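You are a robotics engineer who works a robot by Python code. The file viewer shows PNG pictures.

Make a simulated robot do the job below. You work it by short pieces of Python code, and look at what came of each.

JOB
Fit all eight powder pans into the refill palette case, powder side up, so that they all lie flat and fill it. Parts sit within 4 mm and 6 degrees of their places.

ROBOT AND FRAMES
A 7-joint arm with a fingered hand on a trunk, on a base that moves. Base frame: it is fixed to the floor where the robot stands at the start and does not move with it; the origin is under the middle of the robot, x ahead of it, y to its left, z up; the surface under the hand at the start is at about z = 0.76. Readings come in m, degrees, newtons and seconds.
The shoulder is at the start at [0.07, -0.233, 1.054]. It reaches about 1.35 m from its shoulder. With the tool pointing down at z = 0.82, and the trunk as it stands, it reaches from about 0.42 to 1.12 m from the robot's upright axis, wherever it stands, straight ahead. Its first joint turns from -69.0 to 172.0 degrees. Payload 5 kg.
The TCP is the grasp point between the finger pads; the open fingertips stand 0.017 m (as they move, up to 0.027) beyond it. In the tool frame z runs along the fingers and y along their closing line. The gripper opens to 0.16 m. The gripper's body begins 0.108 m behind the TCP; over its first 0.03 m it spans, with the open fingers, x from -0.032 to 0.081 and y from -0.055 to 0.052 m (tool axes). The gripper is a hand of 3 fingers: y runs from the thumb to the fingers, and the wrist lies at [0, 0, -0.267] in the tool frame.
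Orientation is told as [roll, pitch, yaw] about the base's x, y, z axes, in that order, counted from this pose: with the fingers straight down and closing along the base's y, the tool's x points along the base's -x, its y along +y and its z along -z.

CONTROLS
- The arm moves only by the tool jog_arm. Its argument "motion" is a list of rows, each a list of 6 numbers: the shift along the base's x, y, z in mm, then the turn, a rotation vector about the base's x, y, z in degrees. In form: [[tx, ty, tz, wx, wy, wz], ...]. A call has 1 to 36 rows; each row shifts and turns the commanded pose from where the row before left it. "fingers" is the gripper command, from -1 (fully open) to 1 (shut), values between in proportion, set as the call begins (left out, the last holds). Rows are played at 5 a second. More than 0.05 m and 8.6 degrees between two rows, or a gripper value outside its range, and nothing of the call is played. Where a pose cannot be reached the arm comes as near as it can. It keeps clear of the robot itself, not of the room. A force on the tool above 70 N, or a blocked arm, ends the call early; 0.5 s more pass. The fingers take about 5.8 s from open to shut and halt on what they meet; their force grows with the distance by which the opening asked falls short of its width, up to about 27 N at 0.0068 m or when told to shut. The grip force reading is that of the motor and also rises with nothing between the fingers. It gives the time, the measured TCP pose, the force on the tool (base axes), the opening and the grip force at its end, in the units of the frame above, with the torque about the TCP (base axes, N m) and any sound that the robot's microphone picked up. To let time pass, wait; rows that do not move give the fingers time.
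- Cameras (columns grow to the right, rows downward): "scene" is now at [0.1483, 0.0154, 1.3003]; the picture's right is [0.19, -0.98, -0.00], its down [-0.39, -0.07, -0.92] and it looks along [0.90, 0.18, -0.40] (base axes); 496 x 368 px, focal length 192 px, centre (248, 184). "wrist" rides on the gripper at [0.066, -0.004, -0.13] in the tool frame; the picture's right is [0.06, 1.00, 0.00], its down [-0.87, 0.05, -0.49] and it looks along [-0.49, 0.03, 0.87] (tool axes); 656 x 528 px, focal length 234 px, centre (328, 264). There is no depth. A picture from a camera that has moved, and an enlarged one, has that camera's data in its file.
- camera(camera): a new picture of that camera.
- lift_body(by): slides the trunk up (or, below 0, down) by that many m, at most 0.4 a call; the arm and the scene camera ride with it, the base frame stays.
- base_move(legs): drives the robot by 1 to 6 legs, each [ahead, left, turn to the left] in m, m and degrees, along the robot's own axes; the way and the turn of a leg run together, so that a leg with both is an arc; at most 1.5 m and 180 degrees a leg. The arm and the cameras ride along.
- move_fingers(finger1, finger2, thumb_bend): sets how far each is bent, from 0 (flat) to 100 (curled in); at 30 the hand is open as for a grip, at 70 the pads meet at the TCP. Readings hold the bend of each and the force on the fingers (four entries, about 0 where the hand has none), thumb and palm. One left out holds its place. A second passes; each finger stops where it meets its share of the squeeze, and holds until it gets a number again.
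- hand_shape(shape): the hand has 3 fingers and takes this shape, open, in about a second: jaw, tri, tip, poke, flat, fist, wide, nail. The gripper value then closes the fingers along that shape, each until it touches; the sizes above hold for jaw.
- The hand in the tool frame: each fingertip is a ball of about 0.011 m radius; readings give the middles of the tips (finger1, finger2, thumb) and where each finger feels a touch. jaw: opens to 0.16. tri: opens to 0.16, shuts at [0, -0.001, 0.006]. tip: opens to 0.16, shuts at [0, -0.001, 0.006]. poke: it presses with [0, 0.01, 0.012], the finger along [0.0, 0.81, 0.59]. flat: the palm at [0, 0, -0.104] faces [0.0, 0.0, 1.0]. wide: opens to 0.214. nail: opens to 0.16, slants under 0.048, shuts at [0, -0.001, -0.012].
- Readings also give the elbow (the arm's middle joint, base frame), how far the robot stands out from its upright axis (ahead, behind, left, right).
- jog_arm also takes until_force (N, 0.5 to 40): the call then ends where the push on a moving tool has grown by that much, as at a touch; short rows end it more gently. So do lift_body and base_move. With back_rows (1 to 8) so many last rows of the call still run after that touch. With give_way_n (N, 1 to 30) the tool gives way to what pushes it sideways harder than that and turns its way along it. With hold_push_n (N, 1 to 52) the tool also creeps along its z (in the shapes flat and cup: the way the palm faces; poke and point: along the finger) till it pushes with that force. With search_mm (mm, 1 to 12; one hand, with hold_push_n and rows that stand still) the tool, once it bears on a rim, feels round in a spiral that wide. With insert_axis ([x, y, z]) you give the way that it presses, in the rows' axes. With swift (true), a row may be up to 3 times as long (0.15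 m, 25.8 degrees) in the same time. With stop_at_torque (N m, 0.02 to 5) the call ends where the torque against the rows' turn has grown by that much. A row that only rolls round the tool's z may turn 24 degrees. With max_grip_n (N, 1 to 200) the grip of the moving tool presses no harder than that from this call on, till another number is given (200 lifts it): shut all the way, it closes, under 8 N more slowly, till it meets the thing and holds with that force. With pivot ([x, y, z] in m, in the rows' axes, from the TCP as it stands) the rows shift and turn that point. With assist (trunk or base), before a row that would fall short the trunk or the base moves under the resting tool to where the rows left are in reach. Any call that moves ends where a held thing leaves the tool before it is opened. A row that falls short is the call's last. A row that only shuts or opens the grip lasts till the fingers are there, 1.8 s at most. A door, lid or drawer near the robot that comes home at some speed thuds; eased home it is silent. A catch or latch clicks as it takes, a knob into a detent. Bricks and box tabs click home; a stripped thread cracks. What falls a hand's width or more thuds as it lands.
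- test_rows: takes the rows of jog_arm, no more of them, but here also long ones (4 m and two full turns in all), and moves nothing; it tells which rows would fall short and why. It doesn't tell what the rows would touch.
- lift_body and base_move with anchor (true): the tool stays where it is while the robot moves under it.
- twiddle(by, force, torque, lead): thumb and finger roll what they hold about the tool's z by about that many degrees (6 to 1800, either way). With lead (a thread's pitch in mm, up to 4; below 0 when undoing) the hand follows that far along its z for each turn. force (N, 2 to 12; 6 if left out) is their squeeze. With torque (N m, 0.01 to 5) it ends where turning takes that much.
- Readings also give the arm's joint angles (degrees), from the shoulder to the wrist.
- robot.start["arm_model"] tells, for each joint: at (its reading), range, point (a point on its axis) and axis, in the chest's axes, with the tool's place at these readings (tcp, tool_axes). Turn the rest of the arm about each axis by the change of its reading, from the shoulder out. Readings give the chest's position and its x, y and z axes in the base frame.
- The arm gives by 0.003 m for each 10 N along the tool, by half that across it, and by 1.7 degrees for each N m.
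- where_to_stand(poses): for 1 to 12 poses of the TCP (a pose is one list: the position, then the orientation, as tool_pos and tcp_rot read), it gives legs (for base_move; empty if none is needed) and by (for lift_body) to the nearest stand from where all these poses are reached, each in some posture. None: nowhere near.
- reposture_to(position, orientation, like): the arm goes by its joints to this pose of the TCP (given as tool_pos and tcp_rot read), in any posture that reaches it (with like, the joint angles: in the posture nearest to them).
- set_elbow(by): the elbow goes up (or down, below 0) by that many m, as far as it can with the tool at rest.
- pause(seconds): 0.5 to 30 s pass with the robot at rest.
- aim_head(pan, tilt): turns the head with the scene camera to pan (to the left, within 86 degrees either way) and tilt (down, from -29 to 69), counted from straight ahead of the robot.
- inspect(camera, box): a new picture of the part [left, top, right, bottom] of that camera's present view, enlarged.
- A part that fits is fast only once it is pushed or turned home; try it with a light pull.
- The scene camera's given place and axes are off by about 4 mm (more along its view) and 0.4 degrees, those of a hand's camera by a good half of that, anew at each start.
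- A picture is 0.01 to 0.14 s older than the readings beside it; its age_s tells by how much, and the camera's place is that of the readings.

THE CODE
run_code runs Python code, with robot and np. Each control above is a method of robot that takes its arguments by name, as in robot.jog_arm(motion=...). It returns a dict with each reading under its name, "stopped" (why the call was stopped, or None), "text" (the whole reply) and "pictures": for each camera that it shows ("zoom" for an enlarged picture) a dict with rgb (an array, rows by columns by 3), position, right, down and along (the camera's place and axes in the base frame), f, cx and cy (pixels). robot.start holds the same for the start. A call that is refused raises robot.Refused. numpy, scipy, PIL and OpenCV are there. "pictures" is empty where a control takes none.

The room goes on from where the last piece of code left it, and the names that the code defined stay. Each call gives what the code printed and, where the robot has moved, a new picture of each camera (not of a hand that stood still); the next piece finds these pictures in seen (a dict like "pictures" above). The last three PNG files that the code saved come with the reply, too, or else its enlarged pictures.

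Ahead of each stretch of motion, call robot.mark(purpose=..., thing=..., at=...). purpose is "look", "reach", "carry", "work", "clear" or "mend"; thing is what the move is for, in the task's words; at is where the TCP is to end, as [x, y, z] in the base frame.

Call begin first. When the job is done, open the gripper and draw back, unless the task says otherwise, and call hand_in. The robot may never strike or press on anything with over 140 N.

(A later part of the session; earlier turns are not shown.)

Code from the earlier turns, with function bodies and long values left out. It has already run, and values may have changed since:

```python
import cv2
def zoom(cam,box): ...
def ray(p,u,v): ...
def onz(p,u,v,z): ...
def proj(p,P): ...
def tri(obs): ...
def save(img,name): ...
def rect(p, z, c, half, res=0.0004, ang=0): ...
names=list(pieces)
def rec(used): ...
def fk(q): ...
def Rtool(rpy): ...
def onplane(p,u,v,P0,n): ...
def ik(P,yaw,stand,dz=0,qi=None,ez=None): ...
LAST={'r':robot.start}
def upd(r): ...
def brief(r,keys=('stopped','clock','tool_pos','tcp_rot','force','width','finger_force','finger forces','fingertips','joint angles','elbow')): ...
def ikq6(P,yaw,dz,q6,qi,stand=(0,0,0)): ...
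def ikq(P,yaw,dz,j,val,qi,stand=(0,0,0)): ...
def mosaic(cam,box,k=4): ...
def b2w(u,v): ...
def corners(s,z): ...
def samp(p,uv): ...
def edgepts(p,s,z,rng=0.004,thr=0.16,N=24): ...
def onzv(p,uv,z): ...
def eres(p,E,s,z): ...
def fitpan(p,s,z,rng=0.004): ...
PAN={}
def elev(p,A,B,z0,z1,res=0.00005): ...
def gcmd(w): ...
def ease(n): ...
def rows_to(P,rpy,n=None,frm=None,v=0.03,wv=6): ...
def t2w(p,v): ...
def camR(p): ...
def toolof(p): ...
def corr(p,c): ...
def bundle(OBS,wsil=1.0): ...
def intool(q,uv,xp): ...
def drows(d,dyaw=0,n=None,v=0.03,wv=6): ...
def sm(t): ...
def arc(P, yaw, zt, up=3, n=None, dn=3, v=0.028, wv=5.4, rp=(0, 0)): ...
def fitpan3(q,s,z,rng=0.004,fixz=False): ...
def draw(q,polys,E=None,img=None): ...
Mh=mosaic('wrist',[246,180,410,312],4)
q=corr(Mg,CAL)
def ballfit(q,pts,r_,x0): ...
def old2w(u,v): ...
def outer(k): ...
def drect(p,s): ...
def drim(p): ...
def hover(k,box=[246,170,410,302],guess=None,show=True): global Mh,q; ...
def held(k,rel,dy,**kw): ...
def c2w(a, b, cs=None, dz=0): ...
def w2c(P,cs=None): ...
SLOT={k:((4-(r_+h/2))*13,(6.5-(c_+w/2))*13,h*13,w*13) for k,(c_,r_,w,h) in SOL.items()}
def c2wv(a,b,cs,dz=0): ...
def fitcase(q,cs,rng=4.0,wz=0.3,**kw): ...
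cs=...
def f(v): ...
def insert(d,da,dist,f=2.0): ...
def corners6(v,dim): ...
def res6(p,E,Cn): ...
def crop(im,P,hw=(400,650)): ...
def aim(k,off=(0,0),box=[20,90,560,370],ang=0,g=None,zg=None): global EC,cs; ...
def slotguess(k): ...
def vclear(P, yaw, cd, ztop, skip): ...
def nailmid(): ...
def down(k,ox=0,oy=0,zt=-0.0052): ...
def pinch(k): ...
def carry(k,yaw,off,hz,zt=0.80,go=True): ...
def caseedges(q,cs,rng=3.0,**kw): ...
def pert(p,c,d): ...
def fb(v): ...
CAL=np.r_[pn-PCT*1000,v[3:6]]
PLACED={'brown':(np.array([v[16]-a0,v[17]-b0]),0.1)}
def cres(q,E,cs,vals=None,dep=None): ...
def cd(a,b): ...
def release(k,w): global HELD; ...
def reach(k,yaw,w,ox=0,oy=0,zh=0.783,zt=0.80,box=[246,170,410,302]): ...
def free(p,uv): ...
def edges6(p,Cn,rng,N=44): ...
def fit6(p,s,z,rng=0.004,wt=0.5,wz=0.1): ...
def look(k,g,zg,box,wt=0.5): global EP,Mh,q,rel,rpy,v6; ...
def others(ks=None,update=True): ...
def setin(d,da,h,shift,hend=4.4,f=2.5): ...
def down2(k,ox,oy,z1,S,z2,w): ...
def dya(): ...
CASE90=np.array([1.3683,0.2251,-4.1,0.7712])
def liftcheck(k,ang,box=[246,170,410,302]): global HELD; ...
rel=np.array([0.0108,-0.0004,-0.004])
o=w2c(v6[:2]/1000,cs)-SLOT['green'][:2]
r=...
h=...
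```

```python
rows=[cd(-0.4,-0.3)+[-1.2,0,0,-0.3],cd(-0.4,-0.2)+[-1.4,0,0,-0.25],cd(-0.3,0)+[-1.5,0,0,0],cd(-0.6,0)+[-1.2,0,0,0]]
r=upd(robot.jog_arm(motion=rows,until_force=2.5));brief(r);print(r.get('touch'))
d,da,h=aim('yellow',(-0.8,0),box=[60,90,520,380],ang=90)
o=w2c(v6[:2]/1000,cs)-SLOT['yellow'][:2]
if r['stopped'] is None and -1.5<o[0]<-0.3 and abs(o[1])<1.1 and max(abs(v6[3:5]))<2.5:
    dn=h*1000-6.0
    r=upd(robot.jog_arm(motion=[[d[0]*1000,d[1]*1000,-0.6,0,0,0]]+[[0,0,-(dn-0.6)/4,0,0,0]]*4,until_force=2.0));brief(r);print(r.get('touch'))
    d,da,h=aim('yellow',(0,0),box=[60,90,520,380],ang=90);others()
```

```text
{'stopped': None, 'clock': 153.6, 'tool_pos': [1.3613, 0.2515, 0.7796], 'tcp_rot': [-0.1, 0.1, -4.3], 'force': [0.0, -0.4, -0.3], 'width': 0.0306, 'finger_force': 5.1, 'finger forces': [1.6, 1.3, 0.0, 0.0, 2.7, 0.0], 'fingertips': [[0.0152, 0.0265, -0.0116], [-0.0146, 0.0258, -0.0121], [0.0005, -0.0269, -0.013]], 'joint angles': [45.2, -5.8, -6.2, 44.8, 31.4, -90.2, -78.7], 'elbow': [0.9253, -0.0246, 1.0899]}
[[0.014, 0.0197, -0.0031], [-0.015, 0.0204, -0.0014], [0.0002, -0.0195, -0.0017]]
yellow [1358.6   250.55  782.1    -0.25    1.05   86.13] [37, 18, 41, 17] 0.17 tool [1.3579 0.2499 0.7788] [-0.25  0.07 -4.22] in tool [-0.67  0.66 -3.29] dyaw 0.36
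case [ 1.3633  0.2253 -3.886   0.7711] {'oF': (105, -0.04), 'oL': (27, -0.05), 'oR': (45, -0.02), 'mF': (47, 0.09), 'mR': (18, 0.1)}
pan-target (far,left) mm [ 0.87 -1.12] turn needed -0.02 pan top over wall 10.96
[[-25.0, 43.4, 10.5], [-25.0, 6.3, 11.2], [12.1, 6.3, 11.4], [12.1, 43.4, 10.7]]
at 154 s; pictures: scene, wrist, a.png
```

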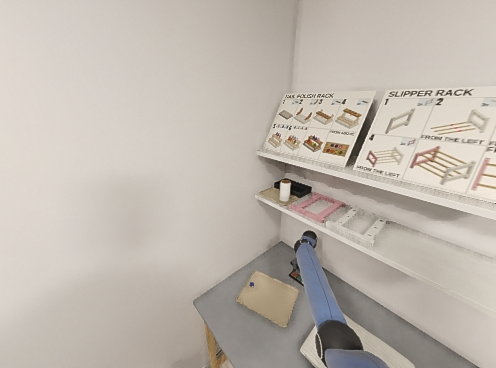

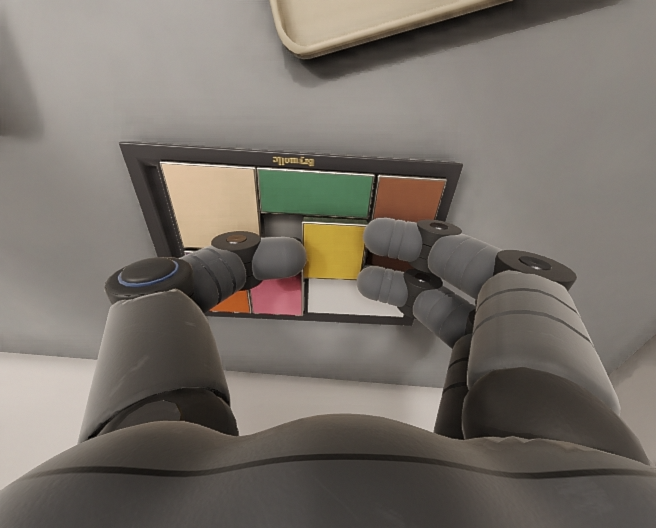

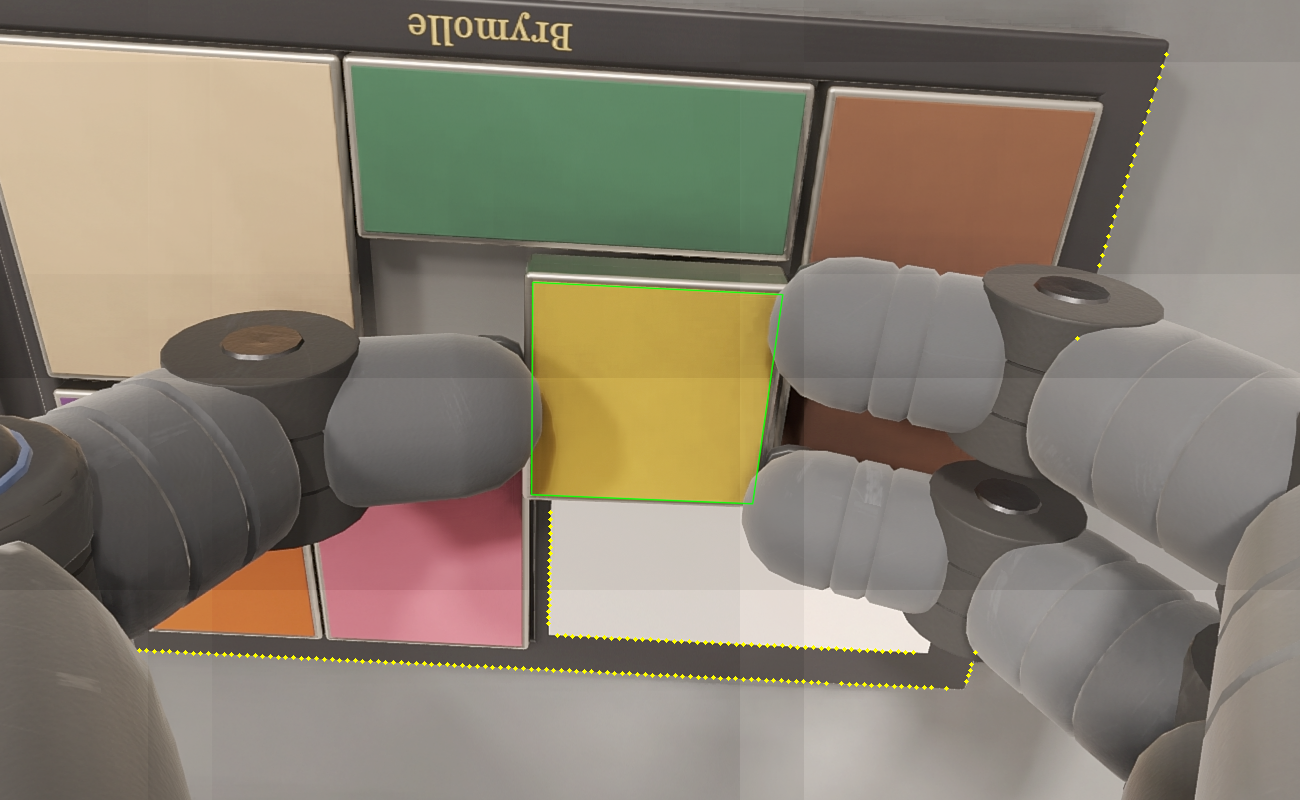

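```python
rows=[cd(-0.7,0.5)+[-.3,0,0,0],cd(-0.5,0.5)+[-.5,0,0,0],cd(0,0.3)+[-1.1,0,0,0],cd(0,0.3)+[-1.1,0,0,0],cd(0,0.2)+[-1.1,0,0,0],[0,0,-.8,0,0,0]]
r=upd(robot.jog_arm(motion=rows,until_force=2.0));brief(r);print(r.get('touch'))
d,da,h=aim('yellow',(0,0),box=[60,90,520,380],ang=90);others()
s=outer('blue')
for yaw in (s[2],s[2]-180,s[2]-90):
    print(yaw,vclear(s[:2],yaw,(22.5,-23.5),-5.0,names))
st=(0.413,-0.122,30)
for q5 in (-50,-30,-10,10,30):
    print(ikq((*s[:2],0.768),s[2],0.4,4,q5,np.array([35,-12,-15,55,0,-95,-150.]),st)[0].round(0))
print(robot.test_rows(motion=arc([*s[:2],0.783],s[2],0.80))['text'])
```

```text
{'stopped': None, 'clock': 155.4, 'tool_pos': [1.3593, 0.2543, 0.7748], 'tcp_rot': [-0.1, 0.1, -4.3], 'force': [0.1, -0.1, 0.0], 'width': 0.0306, 'finger_force': 5.2, 'finger forces': [1.3, 1.5, 0.0, 0.0, 2.7, 0.0], 'fingertips': [[0.0152, 0.0265, -0.0116], [-0.0146, 0.0258, -0.0121], [0.0005, -0.0269, -0.013]], 'joint angles': [45.1, -6.0, -6.0, 44.4, 31.2, -89.6, -78.5], 'elbow': [0.9274, -0.0218, 1.0892]}
[[0.0117, 0.0196, -0.0007], [-0.0172, 0.0199, -0.0025], [0.0019, -0.019, -0.0025]]
yellow [1358.84  253.08  777.18   -1.45    0.78   86.95] [38, 20, 41, 20] 0.28 tool [1.3567 0.2525 0.775 ] [-0.22  0.03 -4.23] in tool [-2.12  0.77 -2.23] dyaw 1.19
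case [ 1.3638  0.2255 -3.7689  0.7719] {'oF': (102, -0.03), 'oL': (26, -0.05), 'oR': (44, -0.02), 'mF': (47, 0.07), 'mR': (21, 0.11)}
pan-target (far,left) mm [-0.29  1.15] turn needed -0.72 pan top over wall 5.27
[[-25.6, 45.5, 4.6], [-25.1, 8.4, 5.1], [12.0, 8.8, 6.0], [11.5, 45.9, 5.5]]
   brown off slot [-0.15  0.29] 0.07 [13, 44, 17, 0] 0.24
   orange off slot [ 0.16 -0.26] 0.23 [5, 0, 26, 44] 0.1
   purple off slot [ 0.17 -2.4 ] -9.02 [0, 5, 0, 13] 0.95
   pink off slot [ 0.1  -0.34] -0.02 [9, 44, 36, 0] 0.11
   beige off slot [-0.53 -0.26] -0.02 [30, 44, 44, 7] 0.2
   green off slot [-0.35 -0.61] -0.07 [44, 44, 44, 44] 0.44
123.61059314322033 ['99.0', '99.0', '99.0']
-56.38940685677967 ['-2.4rim', '99.0', '99.0']
33.61059314322033 ['-0.5rim', '-3.4rim', '99.0']
[  43.  -13.  -15.   44.  -50.  -88. -114.]
[  39.  -14.  -15.   50.  -30.  -91. -133.]
[  38.  -15.  -17.   52.  -10.  -92. -151.]
[  37.  -16.  -20.   52.   10.  -92. -169.]
[  38.  -17.  -21.   50.   30.  -91. -187.]
every row is in reach
fingertips at the last pose, as now bent (base frame): [[1.109, 0.415, 0.796], [1.093, 0.44, 0.796], [1.145, 0.457, 0.797]]
at 155 s; pictures: scene, wrist, a.png
```

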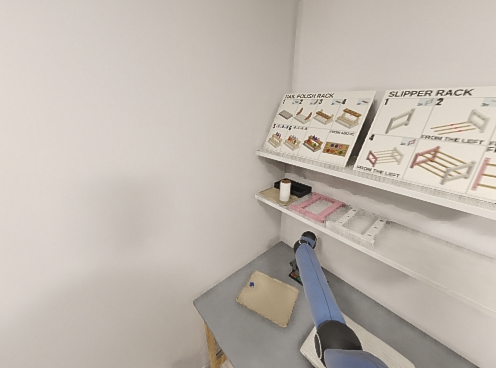

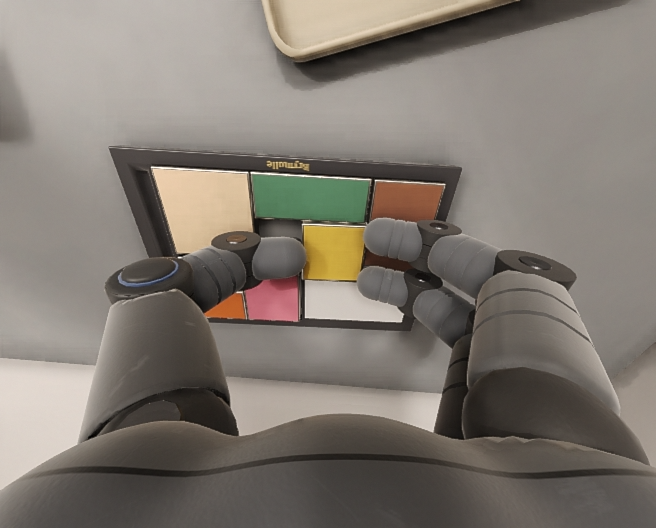

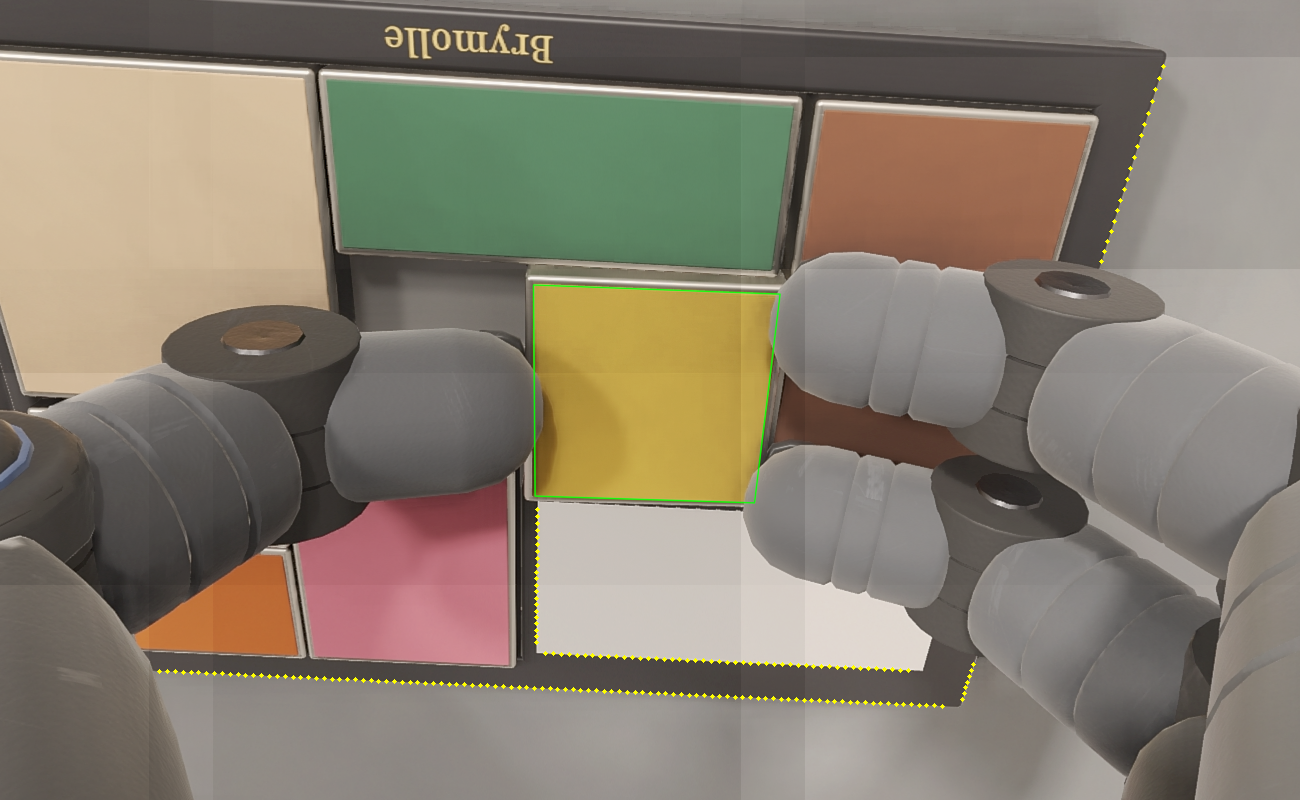

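```python
PLACED['purple']=(np.array(SLOT['purple'][:2])+[0.75,-0.4],90.)
if release('yellow',0.036) and reach('blue',PAN['blue'][2],0.024):
    print(rel,nailmid())
```

```text
{'stopped': None, 'clock': 156.2, 'tool_pos': [1.3592, 0.2542, 0.7748], 'tcp_rot': [-0.1, 0.1, -4.3], 'force': [-0.9, -0.2, -0.1], 'width': 0.0339, 'finger_force': 0.1, 'finger forces': [0.0, 0.1, 0.0, 0.0, 0.1, 0.1], 'fingertips': [[0.0143, 0.0285, -0.0112], [-0.0148, 0.0286, -0.0109], [0.0004, -0.0297, -0.0126]], 'joint angles': [45.1, -6.0, -6.0, 44.4, 31.2, -89.6, -78.5], 'elbow': [0.9265, -0.0228, 1.0867]}
{'stopped': None, 'clock': 163.4, 'tool_pos': [1.1257, 0.4428, 0.7857], 'tcp_rot': [-0.1, 0.1, 123.2], 'force': [-0.4, 1.1, -0.1], 'width': 0.0236, 'finger_force': 0.0, 'finger forces': [0.1, 0.0, 0.0, 0.0, 0.1, 0.0], 'fingertips': [[0.0152, 0.0227, -0.0122], [-0.0147, 0.0217, -0.0121], [0.0, -0.0241, -0.0133]], 'joint angles': [45.9, -12.8, -15.0, 42.3, -68.7, -88.0, -95.1], 'elbow': [0.8881, 0.0369, 1.1004]}
blue [1126.75  445.61  770.9    -0.07   -0.01  123.46] [44, 44, 44, 44] 0.16 tool [1.1272 0.4445 0.7852] [ -0.06   0.18 123.2 ] in tool [-1.22 -0.21 14.3 ] dyaw 0.26
[-0.0012 -0.0002  0.0143] -0.00029999999999999905
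at 163 s; pictures: scene, wrist, a.png
```

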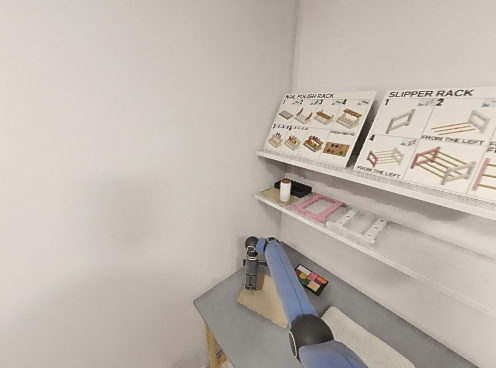

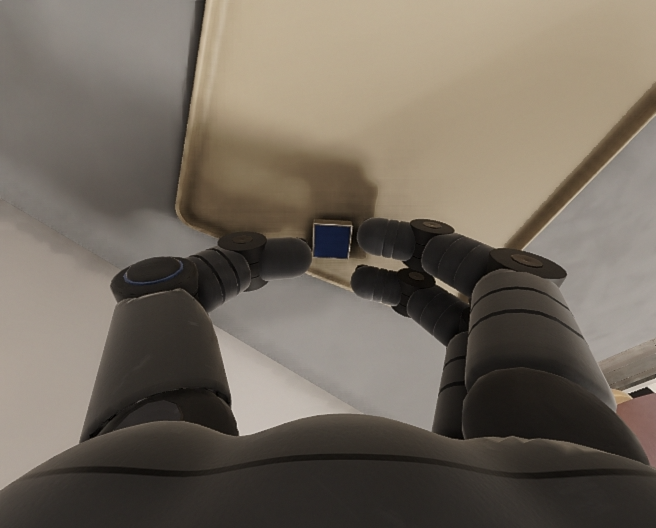

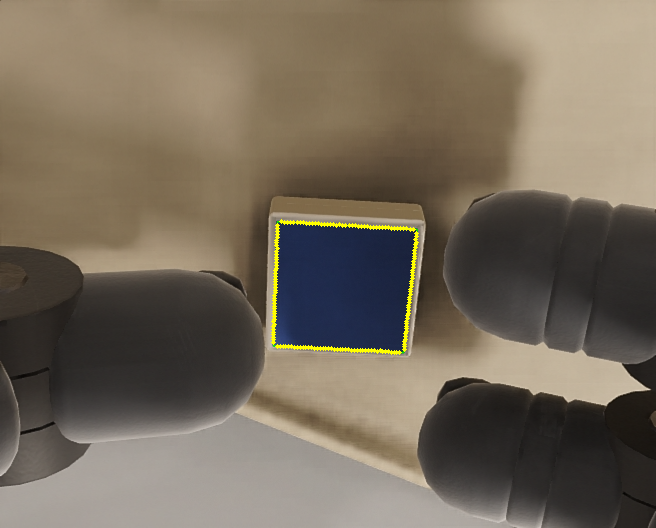

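```python
ok=down('blue',zt=-0.005)
if ok and abs(rel[0])<0.0013: pinch('blue')
```

```text
down [-0.0006  0.0008 -0.0191] 0.2600734642291087
{'stopped': None, 'clock': 164.7, 'tool_pos': [1.1229, 0.4445, 0.7659], 'tcp_rot': [-0.1, 0.1, 123.2], 'force': [-0.3, -0.3, 0.2], 'width': 0.0236, 'finger_force': 0.0, 'finger forces': [0.0, 0.0, 0.1, 0.1, 0.0, 0.1], 'fingertips': [[0.0152, 0.0227, -0.0122], [-0.0147, 0.0217, -0.0121], [0.0, -0.0241, -0.0133]], 'joint angles': [45.6, -12.1, -18.0, 41.4, -64.7, -85.1, -97.6], 'elbow': [0.8881, 0.0304, 1.0971]}
None
blue [1126.97  443.93  767.97   -0.1    -0.54  123.57] [44, 44, 20, 44] 0.33 tool [1.1261 0.4437 0.7634] [ -0.08   0.12 123.27] in tool [ 0.28 -0.83 -4.61] dyaw 0.3
{'stopped': None, 'clock': 165.7, 'tool_pos': [1.1231, 0.443, 0.7668], 'tcp_rot': [0.1, 0.0, 123.7], 'force': [-0.4, -0.4, 2.9], 'width': 0.0191, 'finger_force': 5.1, 'finger forces': [2.1, 2.5, 0.1, 0.0, 4.3, 0.1], 'fingertips': [[0.0149, 0.0181, -0.012], [-0.0143, 0.0194, -0.0116], [0.0005, -0.0213, -0.0146]], 'joint angles': [45.7, -12.1, -18.0, 41.3, -64.9, -85.0, -97.9], 'elbow': [0.8881, 0.0304, 1.0971]}
[[0.014, 0.0118, -0.0053], [-0.0113, 0.0127, -0.0041], [0.0029, -0.0126, -0.0053]] [0.04, 0.11, 1.8]
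blue [1126.41  442.55  770.11   -0.2    -0.23  125.26] [25, 38, 12, 40] 0.38 tool [1.1257 0.443  0.7661] [  0.03   0.17 123.76] in tool [ 0.78 -0.29 -4.01] dyaw 1.5
at 166 s; pictures: scene, wrist, a.png
```

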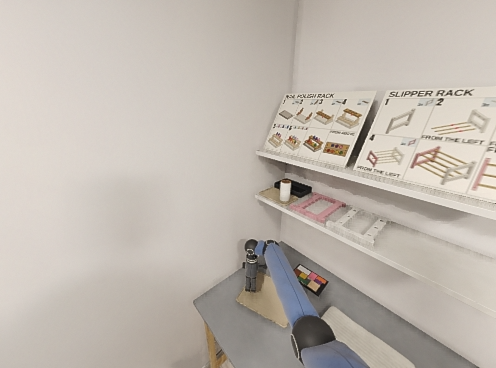

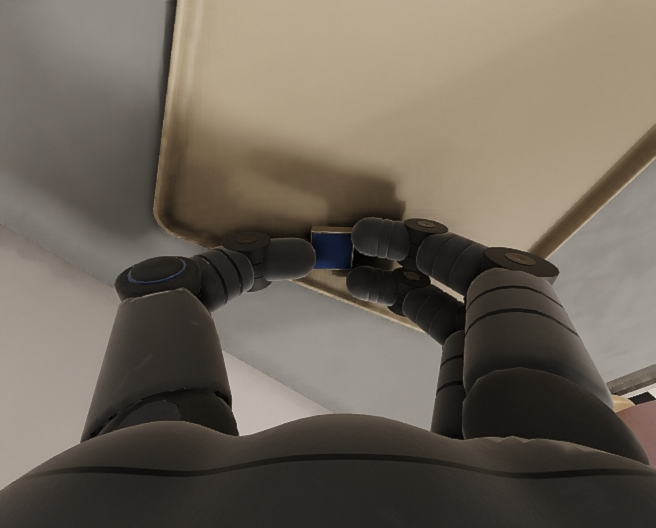

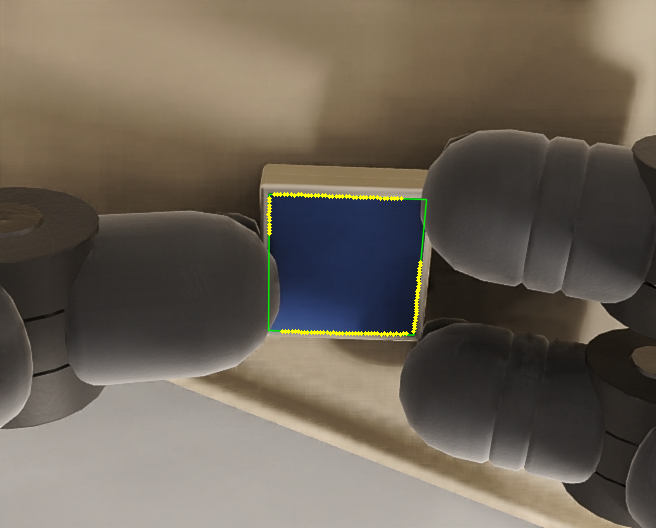

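```python
if liftcheck('blue',1.0):
    CASE=CASE90
    if carry('blue',CASE[2]+90-dya(),(-1.5,0.4),17.5):
        d,da,h=aim('blue',(-0.15,0.4),box=[100,40,560,400],ang=0);others()
```

```text
{'stopped': None, 'clock': 166.4, 'tool_pos': [1.1226, 0.4435, 0.7729], 'tcp_rot': [0.1, 0.0, 123.7], 'force': [-0.6, -1.3, -0.1], 'width': 0.0186, 'finger_force': 4.9, 'finger forces': [1.6, 1.6, 0.1, 0.0, 3.3, 0.0], 'fingertips': [[0.0149, 0.0181, -0.012], [-0.0143, 0.0194, -0.0116], [-0.0008, -0.021, -0.013]], 'joint angles': [45.6, -12.4, -16.7, 42.0, -66.4, -86.3, -97.0], 'elbow': [0.8858, 0.033, 1.0963]}
[[0.0121, 0.0121, -0.0034], [-0.0103, 0.0124, -0.0025], [0.003, -0.0133, -0.0029]]
blue [1125.47  444.56  776.64   -0.99   -1.69  124.04] [23, 38, 16, 37] 0.22 tool [1.1251 0.4451 0.774 ] [ -0.01  -0.08 123.66] in tool [ 0.68 -0.01 -2.65] dyaw 0.37
to [1.3534 0.2207 0.7852]
every row is in reach
fingertips at the last pose, as now bent (base frame): [[1.332, 0.207, 0.797], [1.333, 0.237, 0.797], [1.373, 0.219, 0.798]]
{'stopped': None, 'clock': 171.3, 'tool_pos': [1.3513, 0.2213, 0.7857], 'tcp_rot': [0.2, -0.1, 85.1], 'force': [-0.3, 0.2, 0.7], 'width': 0.0184, 'finger_force': 4.8, 'finger forces': [1.4, 2.6, 0.0, 0.0, 3.7, 0.1], 'fingertips': [[0.015, 0.0204, -0.0121], [-0.0143, 0.0194, -0.0116], [-0.0002, -0.0222, -0.0139]], 'joint angles': [46.8, 1.2, 0.0, 43.1, -61.3, -89.0, -84.8], 'elbow': [0.9742, -0.0799, 1.099]}
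[[0.013, 0.0131, -0.0036], [-0.0099, 0.0135, -0.0026], [0.0011, -0.0118, -0.0035]] [0.4238, -0.1202, 1.4553]
blue [1352.32  219.55  788.18   -2.5    -2.67   85.47] [28, 42, 19, 39] 0.34 tool [1.3529 0.2201 0.7859] [ 0.06 -0.07 85.17] in tool [ 0.61  0.52 -2.31] dyaw 0.3
case [ 1.3675  0.225  -3.9417  0.7728] {'oF': (13, -0.09), 'oN': (48, 0.0), 'oL': (78, -0.02), 'oR': (60, -0.01), 'mF': (27, -0.05), 'mN': (36, 0.06), 'mL': (21, 0.13)}
pan-target (far,left) mm [-1.64 -0.4 ] turn needed 0.59 pan top over wall 15.34
[[-26.7, 5.7, 15.4], [-27.0, -18.4, 14.3], [-2.9, -18.7, 15.3], [-2.6, 5.4, 16.4]]
   brown off slot [-0.21  0.43] -0.0 [31, 44, 43, 42] 0.31
   orange off slot [ 0.25 -0.1 ] 0.05 [44, 44, 44, 44] 0.21
   purple off slot [ 0.8  -0.19] 0.09 [44, 44, 44, 44] 0.2
   pink off slot [ 0.28 -0.33] -0.21 [41, 25, 0, 25] 0.24
   beige off slot [-0.47 -0.31] -0.04 [25, 24, 31, 44] 0.2
   green off slot [-0.11 -0.61] -0.99 [6, 0, 0, 0] 0.02
   yellow off slot [-0.89  0.57] -0.02 [24, 0, 23, 44] 0.18
at 171 s; pictures: scene, wrist, b.png, a.png
```

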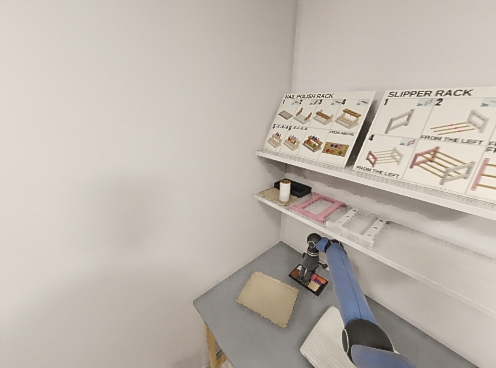

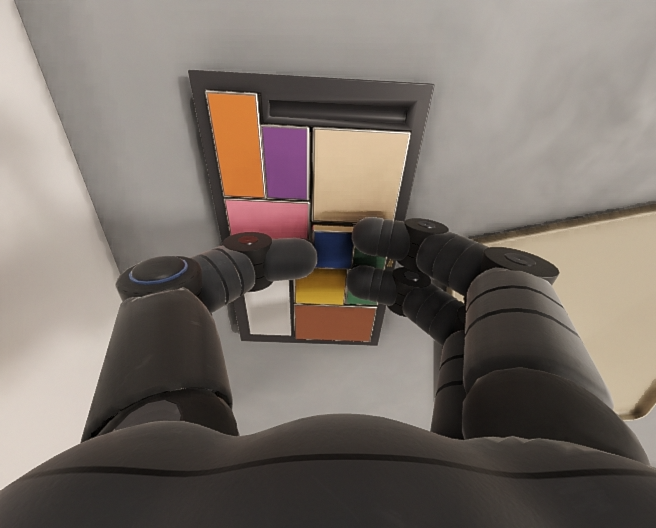

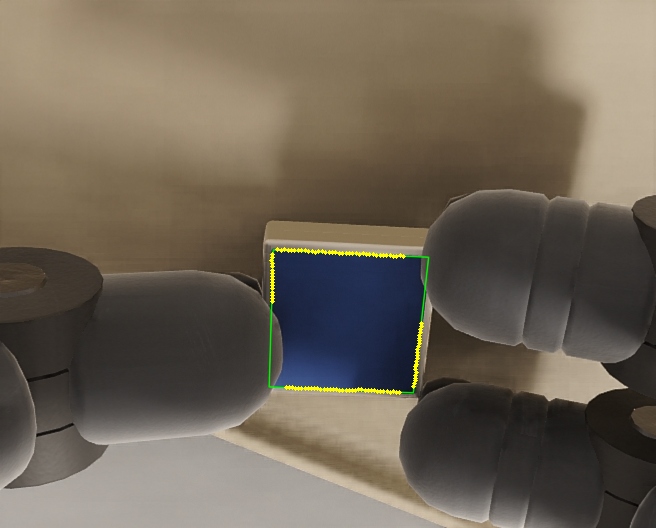

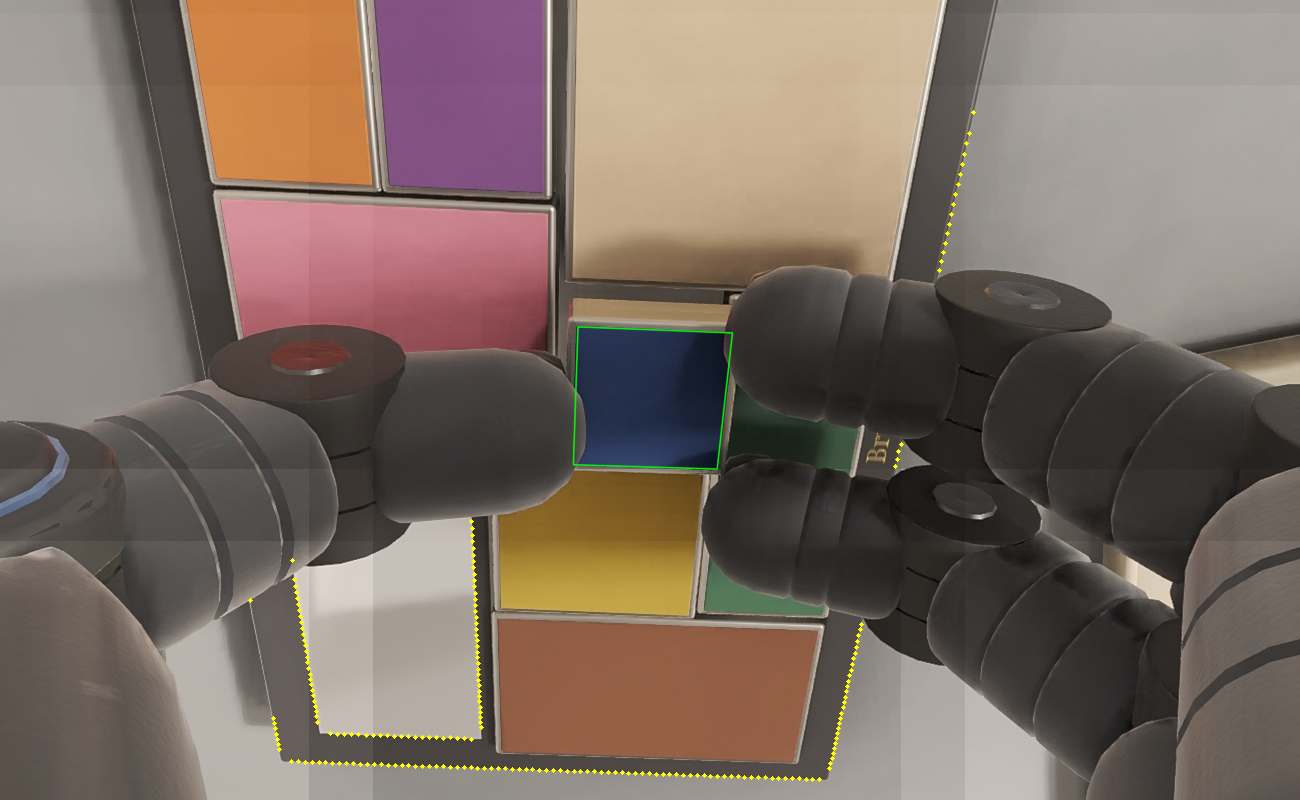

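```python
r=upd(robot.jog_arm(motion=[cd(0.8,0.3)+[-.5,0,0,0.3]]*2));brief(r)
d,da,h=aim('blue',(-0.3,0.5),box=[100,40,560,400],ang=0)
if np.abs(d).max()<0.0009:
    dn=h*1000-5.8
    r=upd(robot.jog_arm(motion=[[d[0]*700,d[1]*700,-0.5,0,0,0]]+[[0,0,-(dn-0.5)/7,0,0,0]]*7,until_force=2.0));brief(r);print(r.get('touch'))
    d,da,h=aim('blue',(0,0),box=[100,40,560,400],ang=0)
```

```text
{'stopped': None, 'clock': 172.0, 'tool_pos': [1.3525, 0.2209, 0.783], 'tcp_rot': [0.2, -0.1, 85.5], 'force': [1.2, 0.1, -0.2], 'width': 0.0184, 'finger_force': 4.9, 'finger forces': [1.4, 2.4, 0.1, 0.0, 3.8, 0.0], 'fingertips': [[0.015, 0.0204, -0.0121], [-0.0143, 0.0194, -0.0116], [-0.0002, -0.0222, -0.0139]], 'joint angles': [47.0, 1.4, -0.5, 42.5, -61.0, -88.5, -85.3], 'elbow': [0.9779, -0.0815, 1.0995]}
blue [1353.02  220.25  786.43   -2.28   -2.62   85.98] [27, 41, 19, 40] 0.24 tool [1.3536 0.2208 0.7842] [ 0.15 -0.05 85.61] in tool [ 0.6   0.53 -2.26] dyaw 0.36
case [ 1.367   0.2258 -3.9032  0.7728] {'oF': (13, -0.12), 'oN': (43, 0.01), 'oL': (78, -0.02), 'oR': (58, -0.01), 'mF': (28, -0.05), 'mN': (37, 0.06), 'mL': (21, 0.12)}
pan-target (far,left) mm [-0.28 -0.49] turn needed 0.12 pan top over wall 13.58
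[[-25.6, 5.6, 13.7], [-25.6, -18.5, 12.6], [-1.6, -18.6, 13.5], [-1.5, 5.5, 14.6]]
{'stopped': None, 'clock': 173.9, 'tool_pos': [1.3534, 0.2219, 0.7762], 'tcp_rot': [0.2, -0.1, 85.5], 'force': [-1.0, 0.1, 0.4], 'width': 0.0185, 'finger_force': 5.6, 'finger forces': [1.6, 2.8, 0.1, 0.1, 3.5, 0.1], 'fingertips': [[0.015, 0.0204, -0.0121], [-0.0145, 0.0203, -0.0104], [-0.0002, -0.0222, -0.0139]], 'joint angles': [47.2, 1.8, -1.9, 41.4, -59.9, -86.9, -85.9], 'elbow': [0.9807, -0.0834, 1.1021]}
[[0.0114, 0.013, -0.0023], [-0.0096, 0.0126, -0.0017], [0.0002, -0.0127, -0.0028]]
blue [1354.91  220.72  777.61   -2.62   -2.76   86.03] [23, 42, 19, 37] 0.24 tool [1.3556 0.2213 0.7753] [ 0.13 -0.07 85.64] in tool [ 0.6   0.65 -2.32] dyaw 0.39
case [ 1.3679  0.2256 -3.8753  0.7708] {'oF': (13, -0.11), 'oN': (41, 0.03), 'oL': (78, -0.02), 'oR': (58, -0.02), 'mF': (30, -0.04), 'mN': (40, 0.04), 'mL': (21, 0.13)}
pan-target (far,left) mm [0.41 0.73] turn needed 0.09 pan top over wall 6.77
[[-24.6, 6.3, 6.8], [-24.7, -17.8, 5.6], [-0.6, -17.9, 6.7], [-0.5, 6.2, 7.9]]
at 174 s; pictures: scene, wrist, a.png
```

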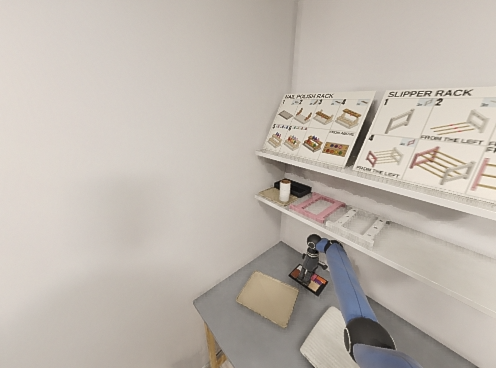

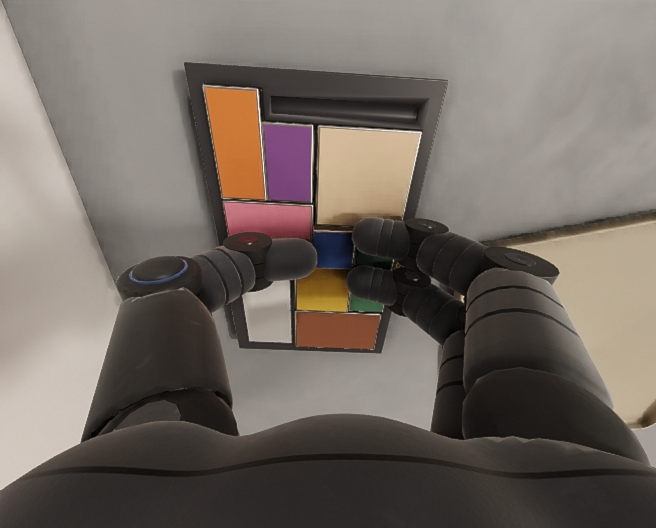

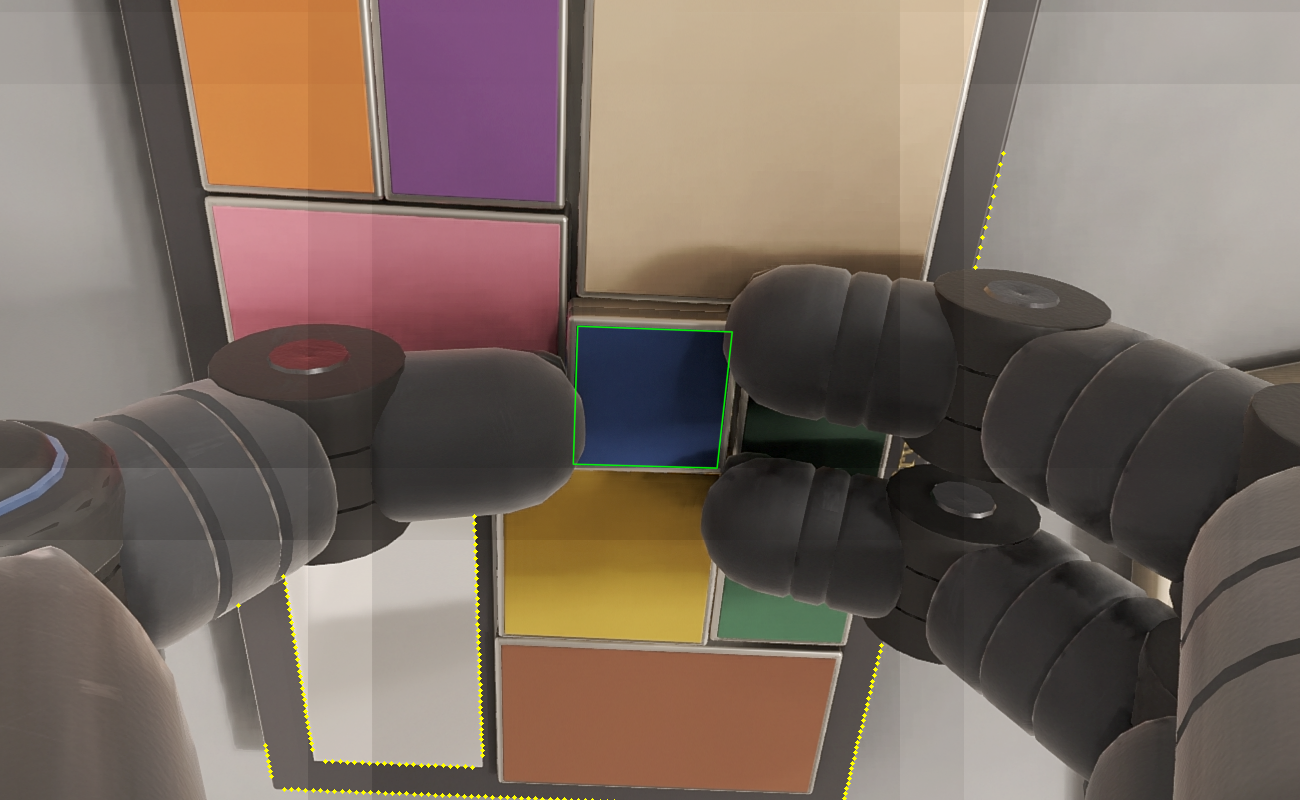

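```python
release('blue',0.028)
p=LAST['r']['tool_pos'];robot.mark(purpose='clear',thing='refill palette case',at=[p[0]-0.005,p[1],0.82])
r=upd(robot.jog_arm(motion=drows([0,0,0.012],0,n=2)+drows([-0.005,0,0.032],0,n=3),fingers=gcmd(0.046)));brief(r)
def survey(box):
    global q,cs,Mh
    Mh=mosaic('wrist',box,4);q=corr(Mh,CAL);cs,EC=fitcase(q,CASE,rng=3.5,wz=0.5);print(cs,{a:len(v[0]) for a,v in EC.items()})
    for k in PLACED:
        ab,a=PLACED[k];s=PAN[k].copy();s[:2]=c2w(*ab,cs)[:2];s[2]=a+cs[2]
        v_,E_,e=fit6(q,s,cs[3]+0.0037,rng=0.0025,wt=1,wz=0.3)
        print('  ',k,'off',(w2c(v_[:2]/1000,cs)-SLOT[k][:2]).round(1),'yaw',round((v_[5]-cs[2]+45)%90-45,1),'top',round(v_[2]-cs[3]*1000,1),'tilt',v_[3:5].round(1),[len(a) for a in E_])
    save(255*(q['rgb']/255.)**0.8,'a.png')
survey([180,60,480,340])
```

```text
{'stopped': None, 'clock': 174.9, 'tool_pos': [1.3532, 0.2216, 0.7767], 'tcp_rot': [0.1, -0.1, 85.5], 'force': [0.4, 0.8, 0.6], 'width': 0.0261, 'finger_force': 0.0, 'finger forces': [0.0, 0.0, 0.1, 0.1, 0.0, 0.1], 'fingertips': [[0.0148, 0.025, -0.0112], [-0.0153, 0.0245, -0.011], [0.0001, -0.0259, -0.0128]], 'joint angles': [47.1, 1.8, -1.9, 41.7, -60.0, -87.0, -85.8], 'elbow': [0.9795, -0.0832, 1.1004]}
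{'stopped': None, 'clock': 176.3, 'tool_pos': [1.3469, 0.2218, 0.8202], 'tcp_rot': [0.2, -0.2, 85.6], 'force': [-0.3, 0.6, -0.2], 'width': 0.047, 'finger_force': 0.1, 'finger forces': [0.0, 0.0, 0.0, 0.0, 0.0, 0.1], 'fingertips': [[0.0155, 0.0343, -0.011], [-0.0146, 0.0327, -0.0106], [0.0001, -0.0353, -0.0134]], 'joint angles': [46.5, -1.5, 7.2, 47.0, -65.1, -96.6, -84.7], 'elbow': [0.9642, -0.062, 1.0951]}
[ 1.3684  0.2256 -3.9326  0.7707] {'oF': 9, 'oN': 47, 'oL': 78, 'oR': 66, 'mF': 19, 'mN': 37, 'mL': 21}
   brown off [-0.1  0.3] yaw -0.2 top 3.3 tilt [ 0.7 -0. ] [23, 41, 40, 29]
   orange off [ 0.3 -0.1] yaw 0.1 top 3.2 tilt [0.1 0. ] [41, 44, 44, 44]
   purple off [ 0.8 -0.2] yaw -0.0 top 3.3 tilt [-0.4  0.2] [42, 44, 44, 44]
   pink off [ 0.2 -0.2] yaw -0.2 top 3.4 tilt [-0.2  0.1] [44, 41, 44, 44]
   beige off [-0.4 -0.3] yaw -0.0 top 3.5 tilt [-0.1 -0.1] [44, 44, 44, 44]
   green off [-0.6 -0.2] yaw -0.3 top 2.4 tilt [-1.2 -1.4] [44, 41, 40, 21]
   yellow off [-0.9  0.7] yaw -0.1 top 3.5 tilt [ 0.1 -0.2] [39, 44, 44, 44]
   blue off [0.5 0.5] yaw -1.0 top 1.5 tilt [-0.2 -0.7] [44, 39, 44, 44]
at 176 s; pictures: scene, wrist, a.png
```

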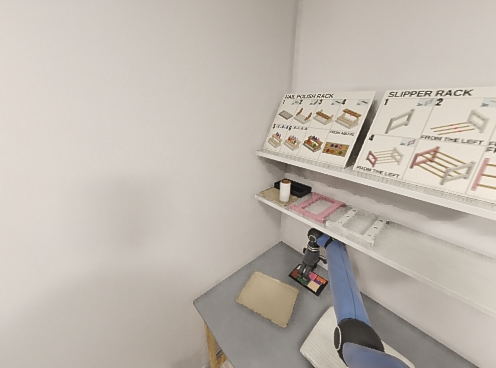

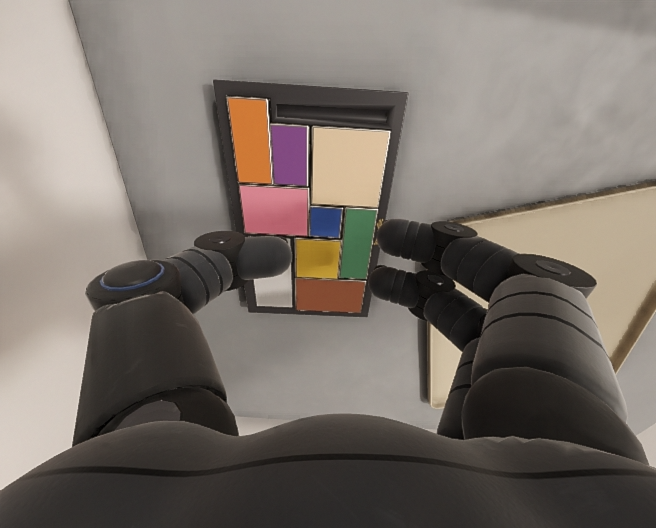

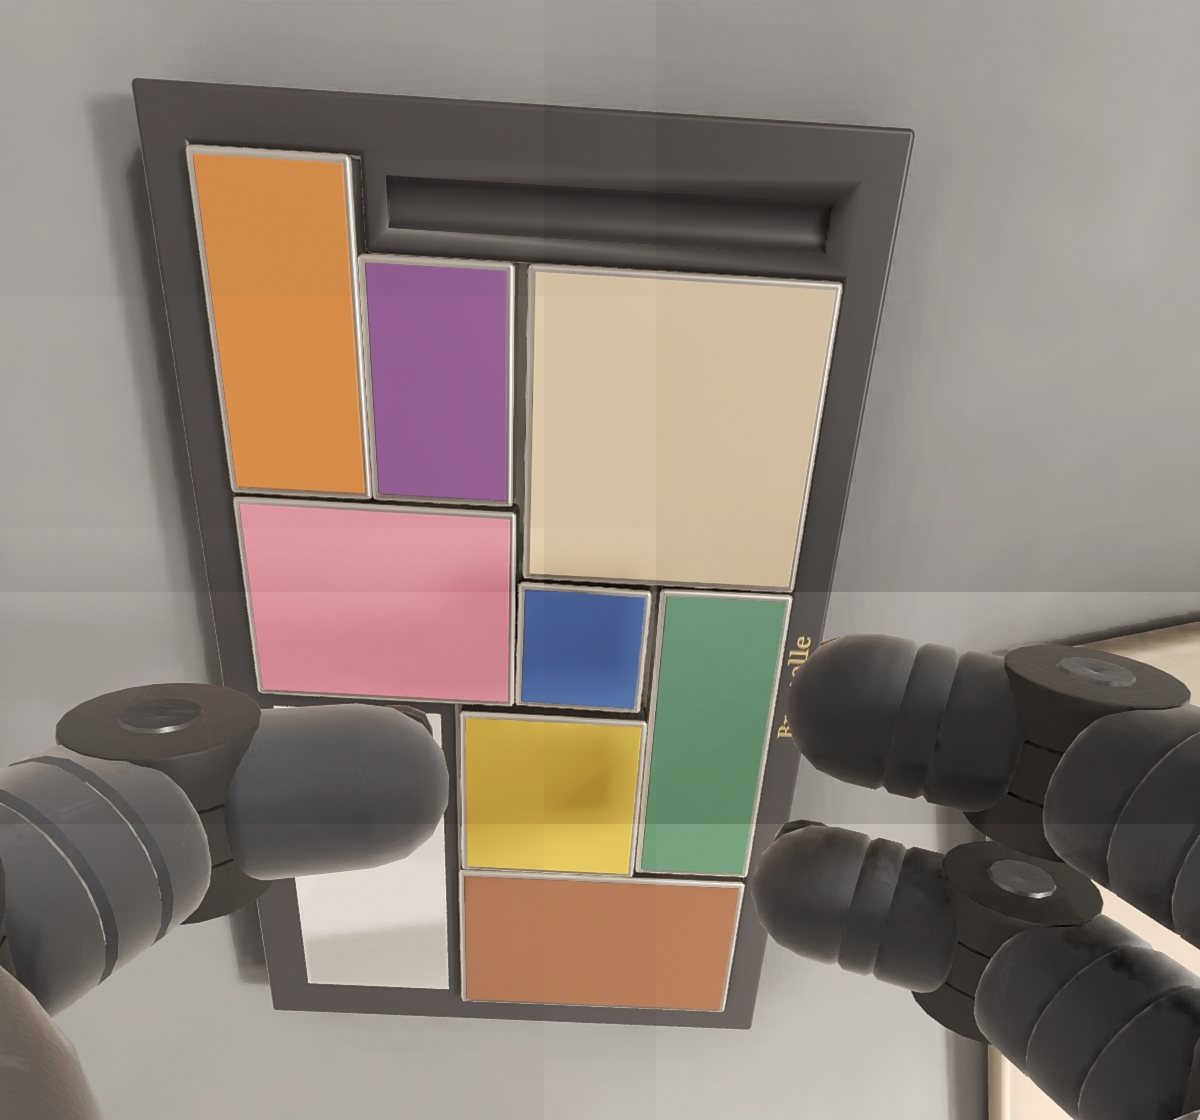

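```python
P=[1.18,0.20,0.855];rows=rows_to(P,[0,0,85.6],n=9)
t=robot.test_rows(motion=rows);print(t['text'])
if t['text'].startswith('every row'):
    robot.mark(purpose='clear',thing='refill palette case',at=P)
    r=upd(robot.jog_arm(motion=rows,fingers=-1));brief(r)
za=zoom('scene',[278,252,342,304]);zb=zoom('scene',[180,140,480,368])
save(cv2.resize(za['rgb'],None,fx=2,fy=2,interpolation=cv2.INTER_CUBIC),'a.png');save(cv2.resize(zb['rgb'],None,fx=2,fy=2,interpolation=cv2.INTER_CUBIC),'b.png')
```

```text
every row is in reach
fingertips at the last pose, as now bent (base frame): [[1.147, 0.187, 0.866], [1.15, 0.217, 0.866], [1.217, 0.197, 0.868]]
{'stopped': None, 'clock': 180.6, 'tool_pos': [1.1804, 0.201, 0.8554], 'tcp_rot': [-0.1, -0.2, 86.0], 'force': [0.0, 0.2, -0.5], 'width': 0.1591, 'finger_force': 0.0, 'finger forces': [0.1, 0.0, 0.0, 0.0, 0.0, 0.0], 'fingertips': [[0.0156, 0.0896, 0.0056], [-0.0141, 0.0898, 0.0064], [-0.0006, -0.0918, 0.0051]], 'joint angles': [23.9, -6.8, -3.9, 88.3, -12.1, -112.7, -128.6], 'elbow': [0.7813, -0.0967, 0.9617]}
at 181 s; pictures: scene, wrist, a.png, b.png
```

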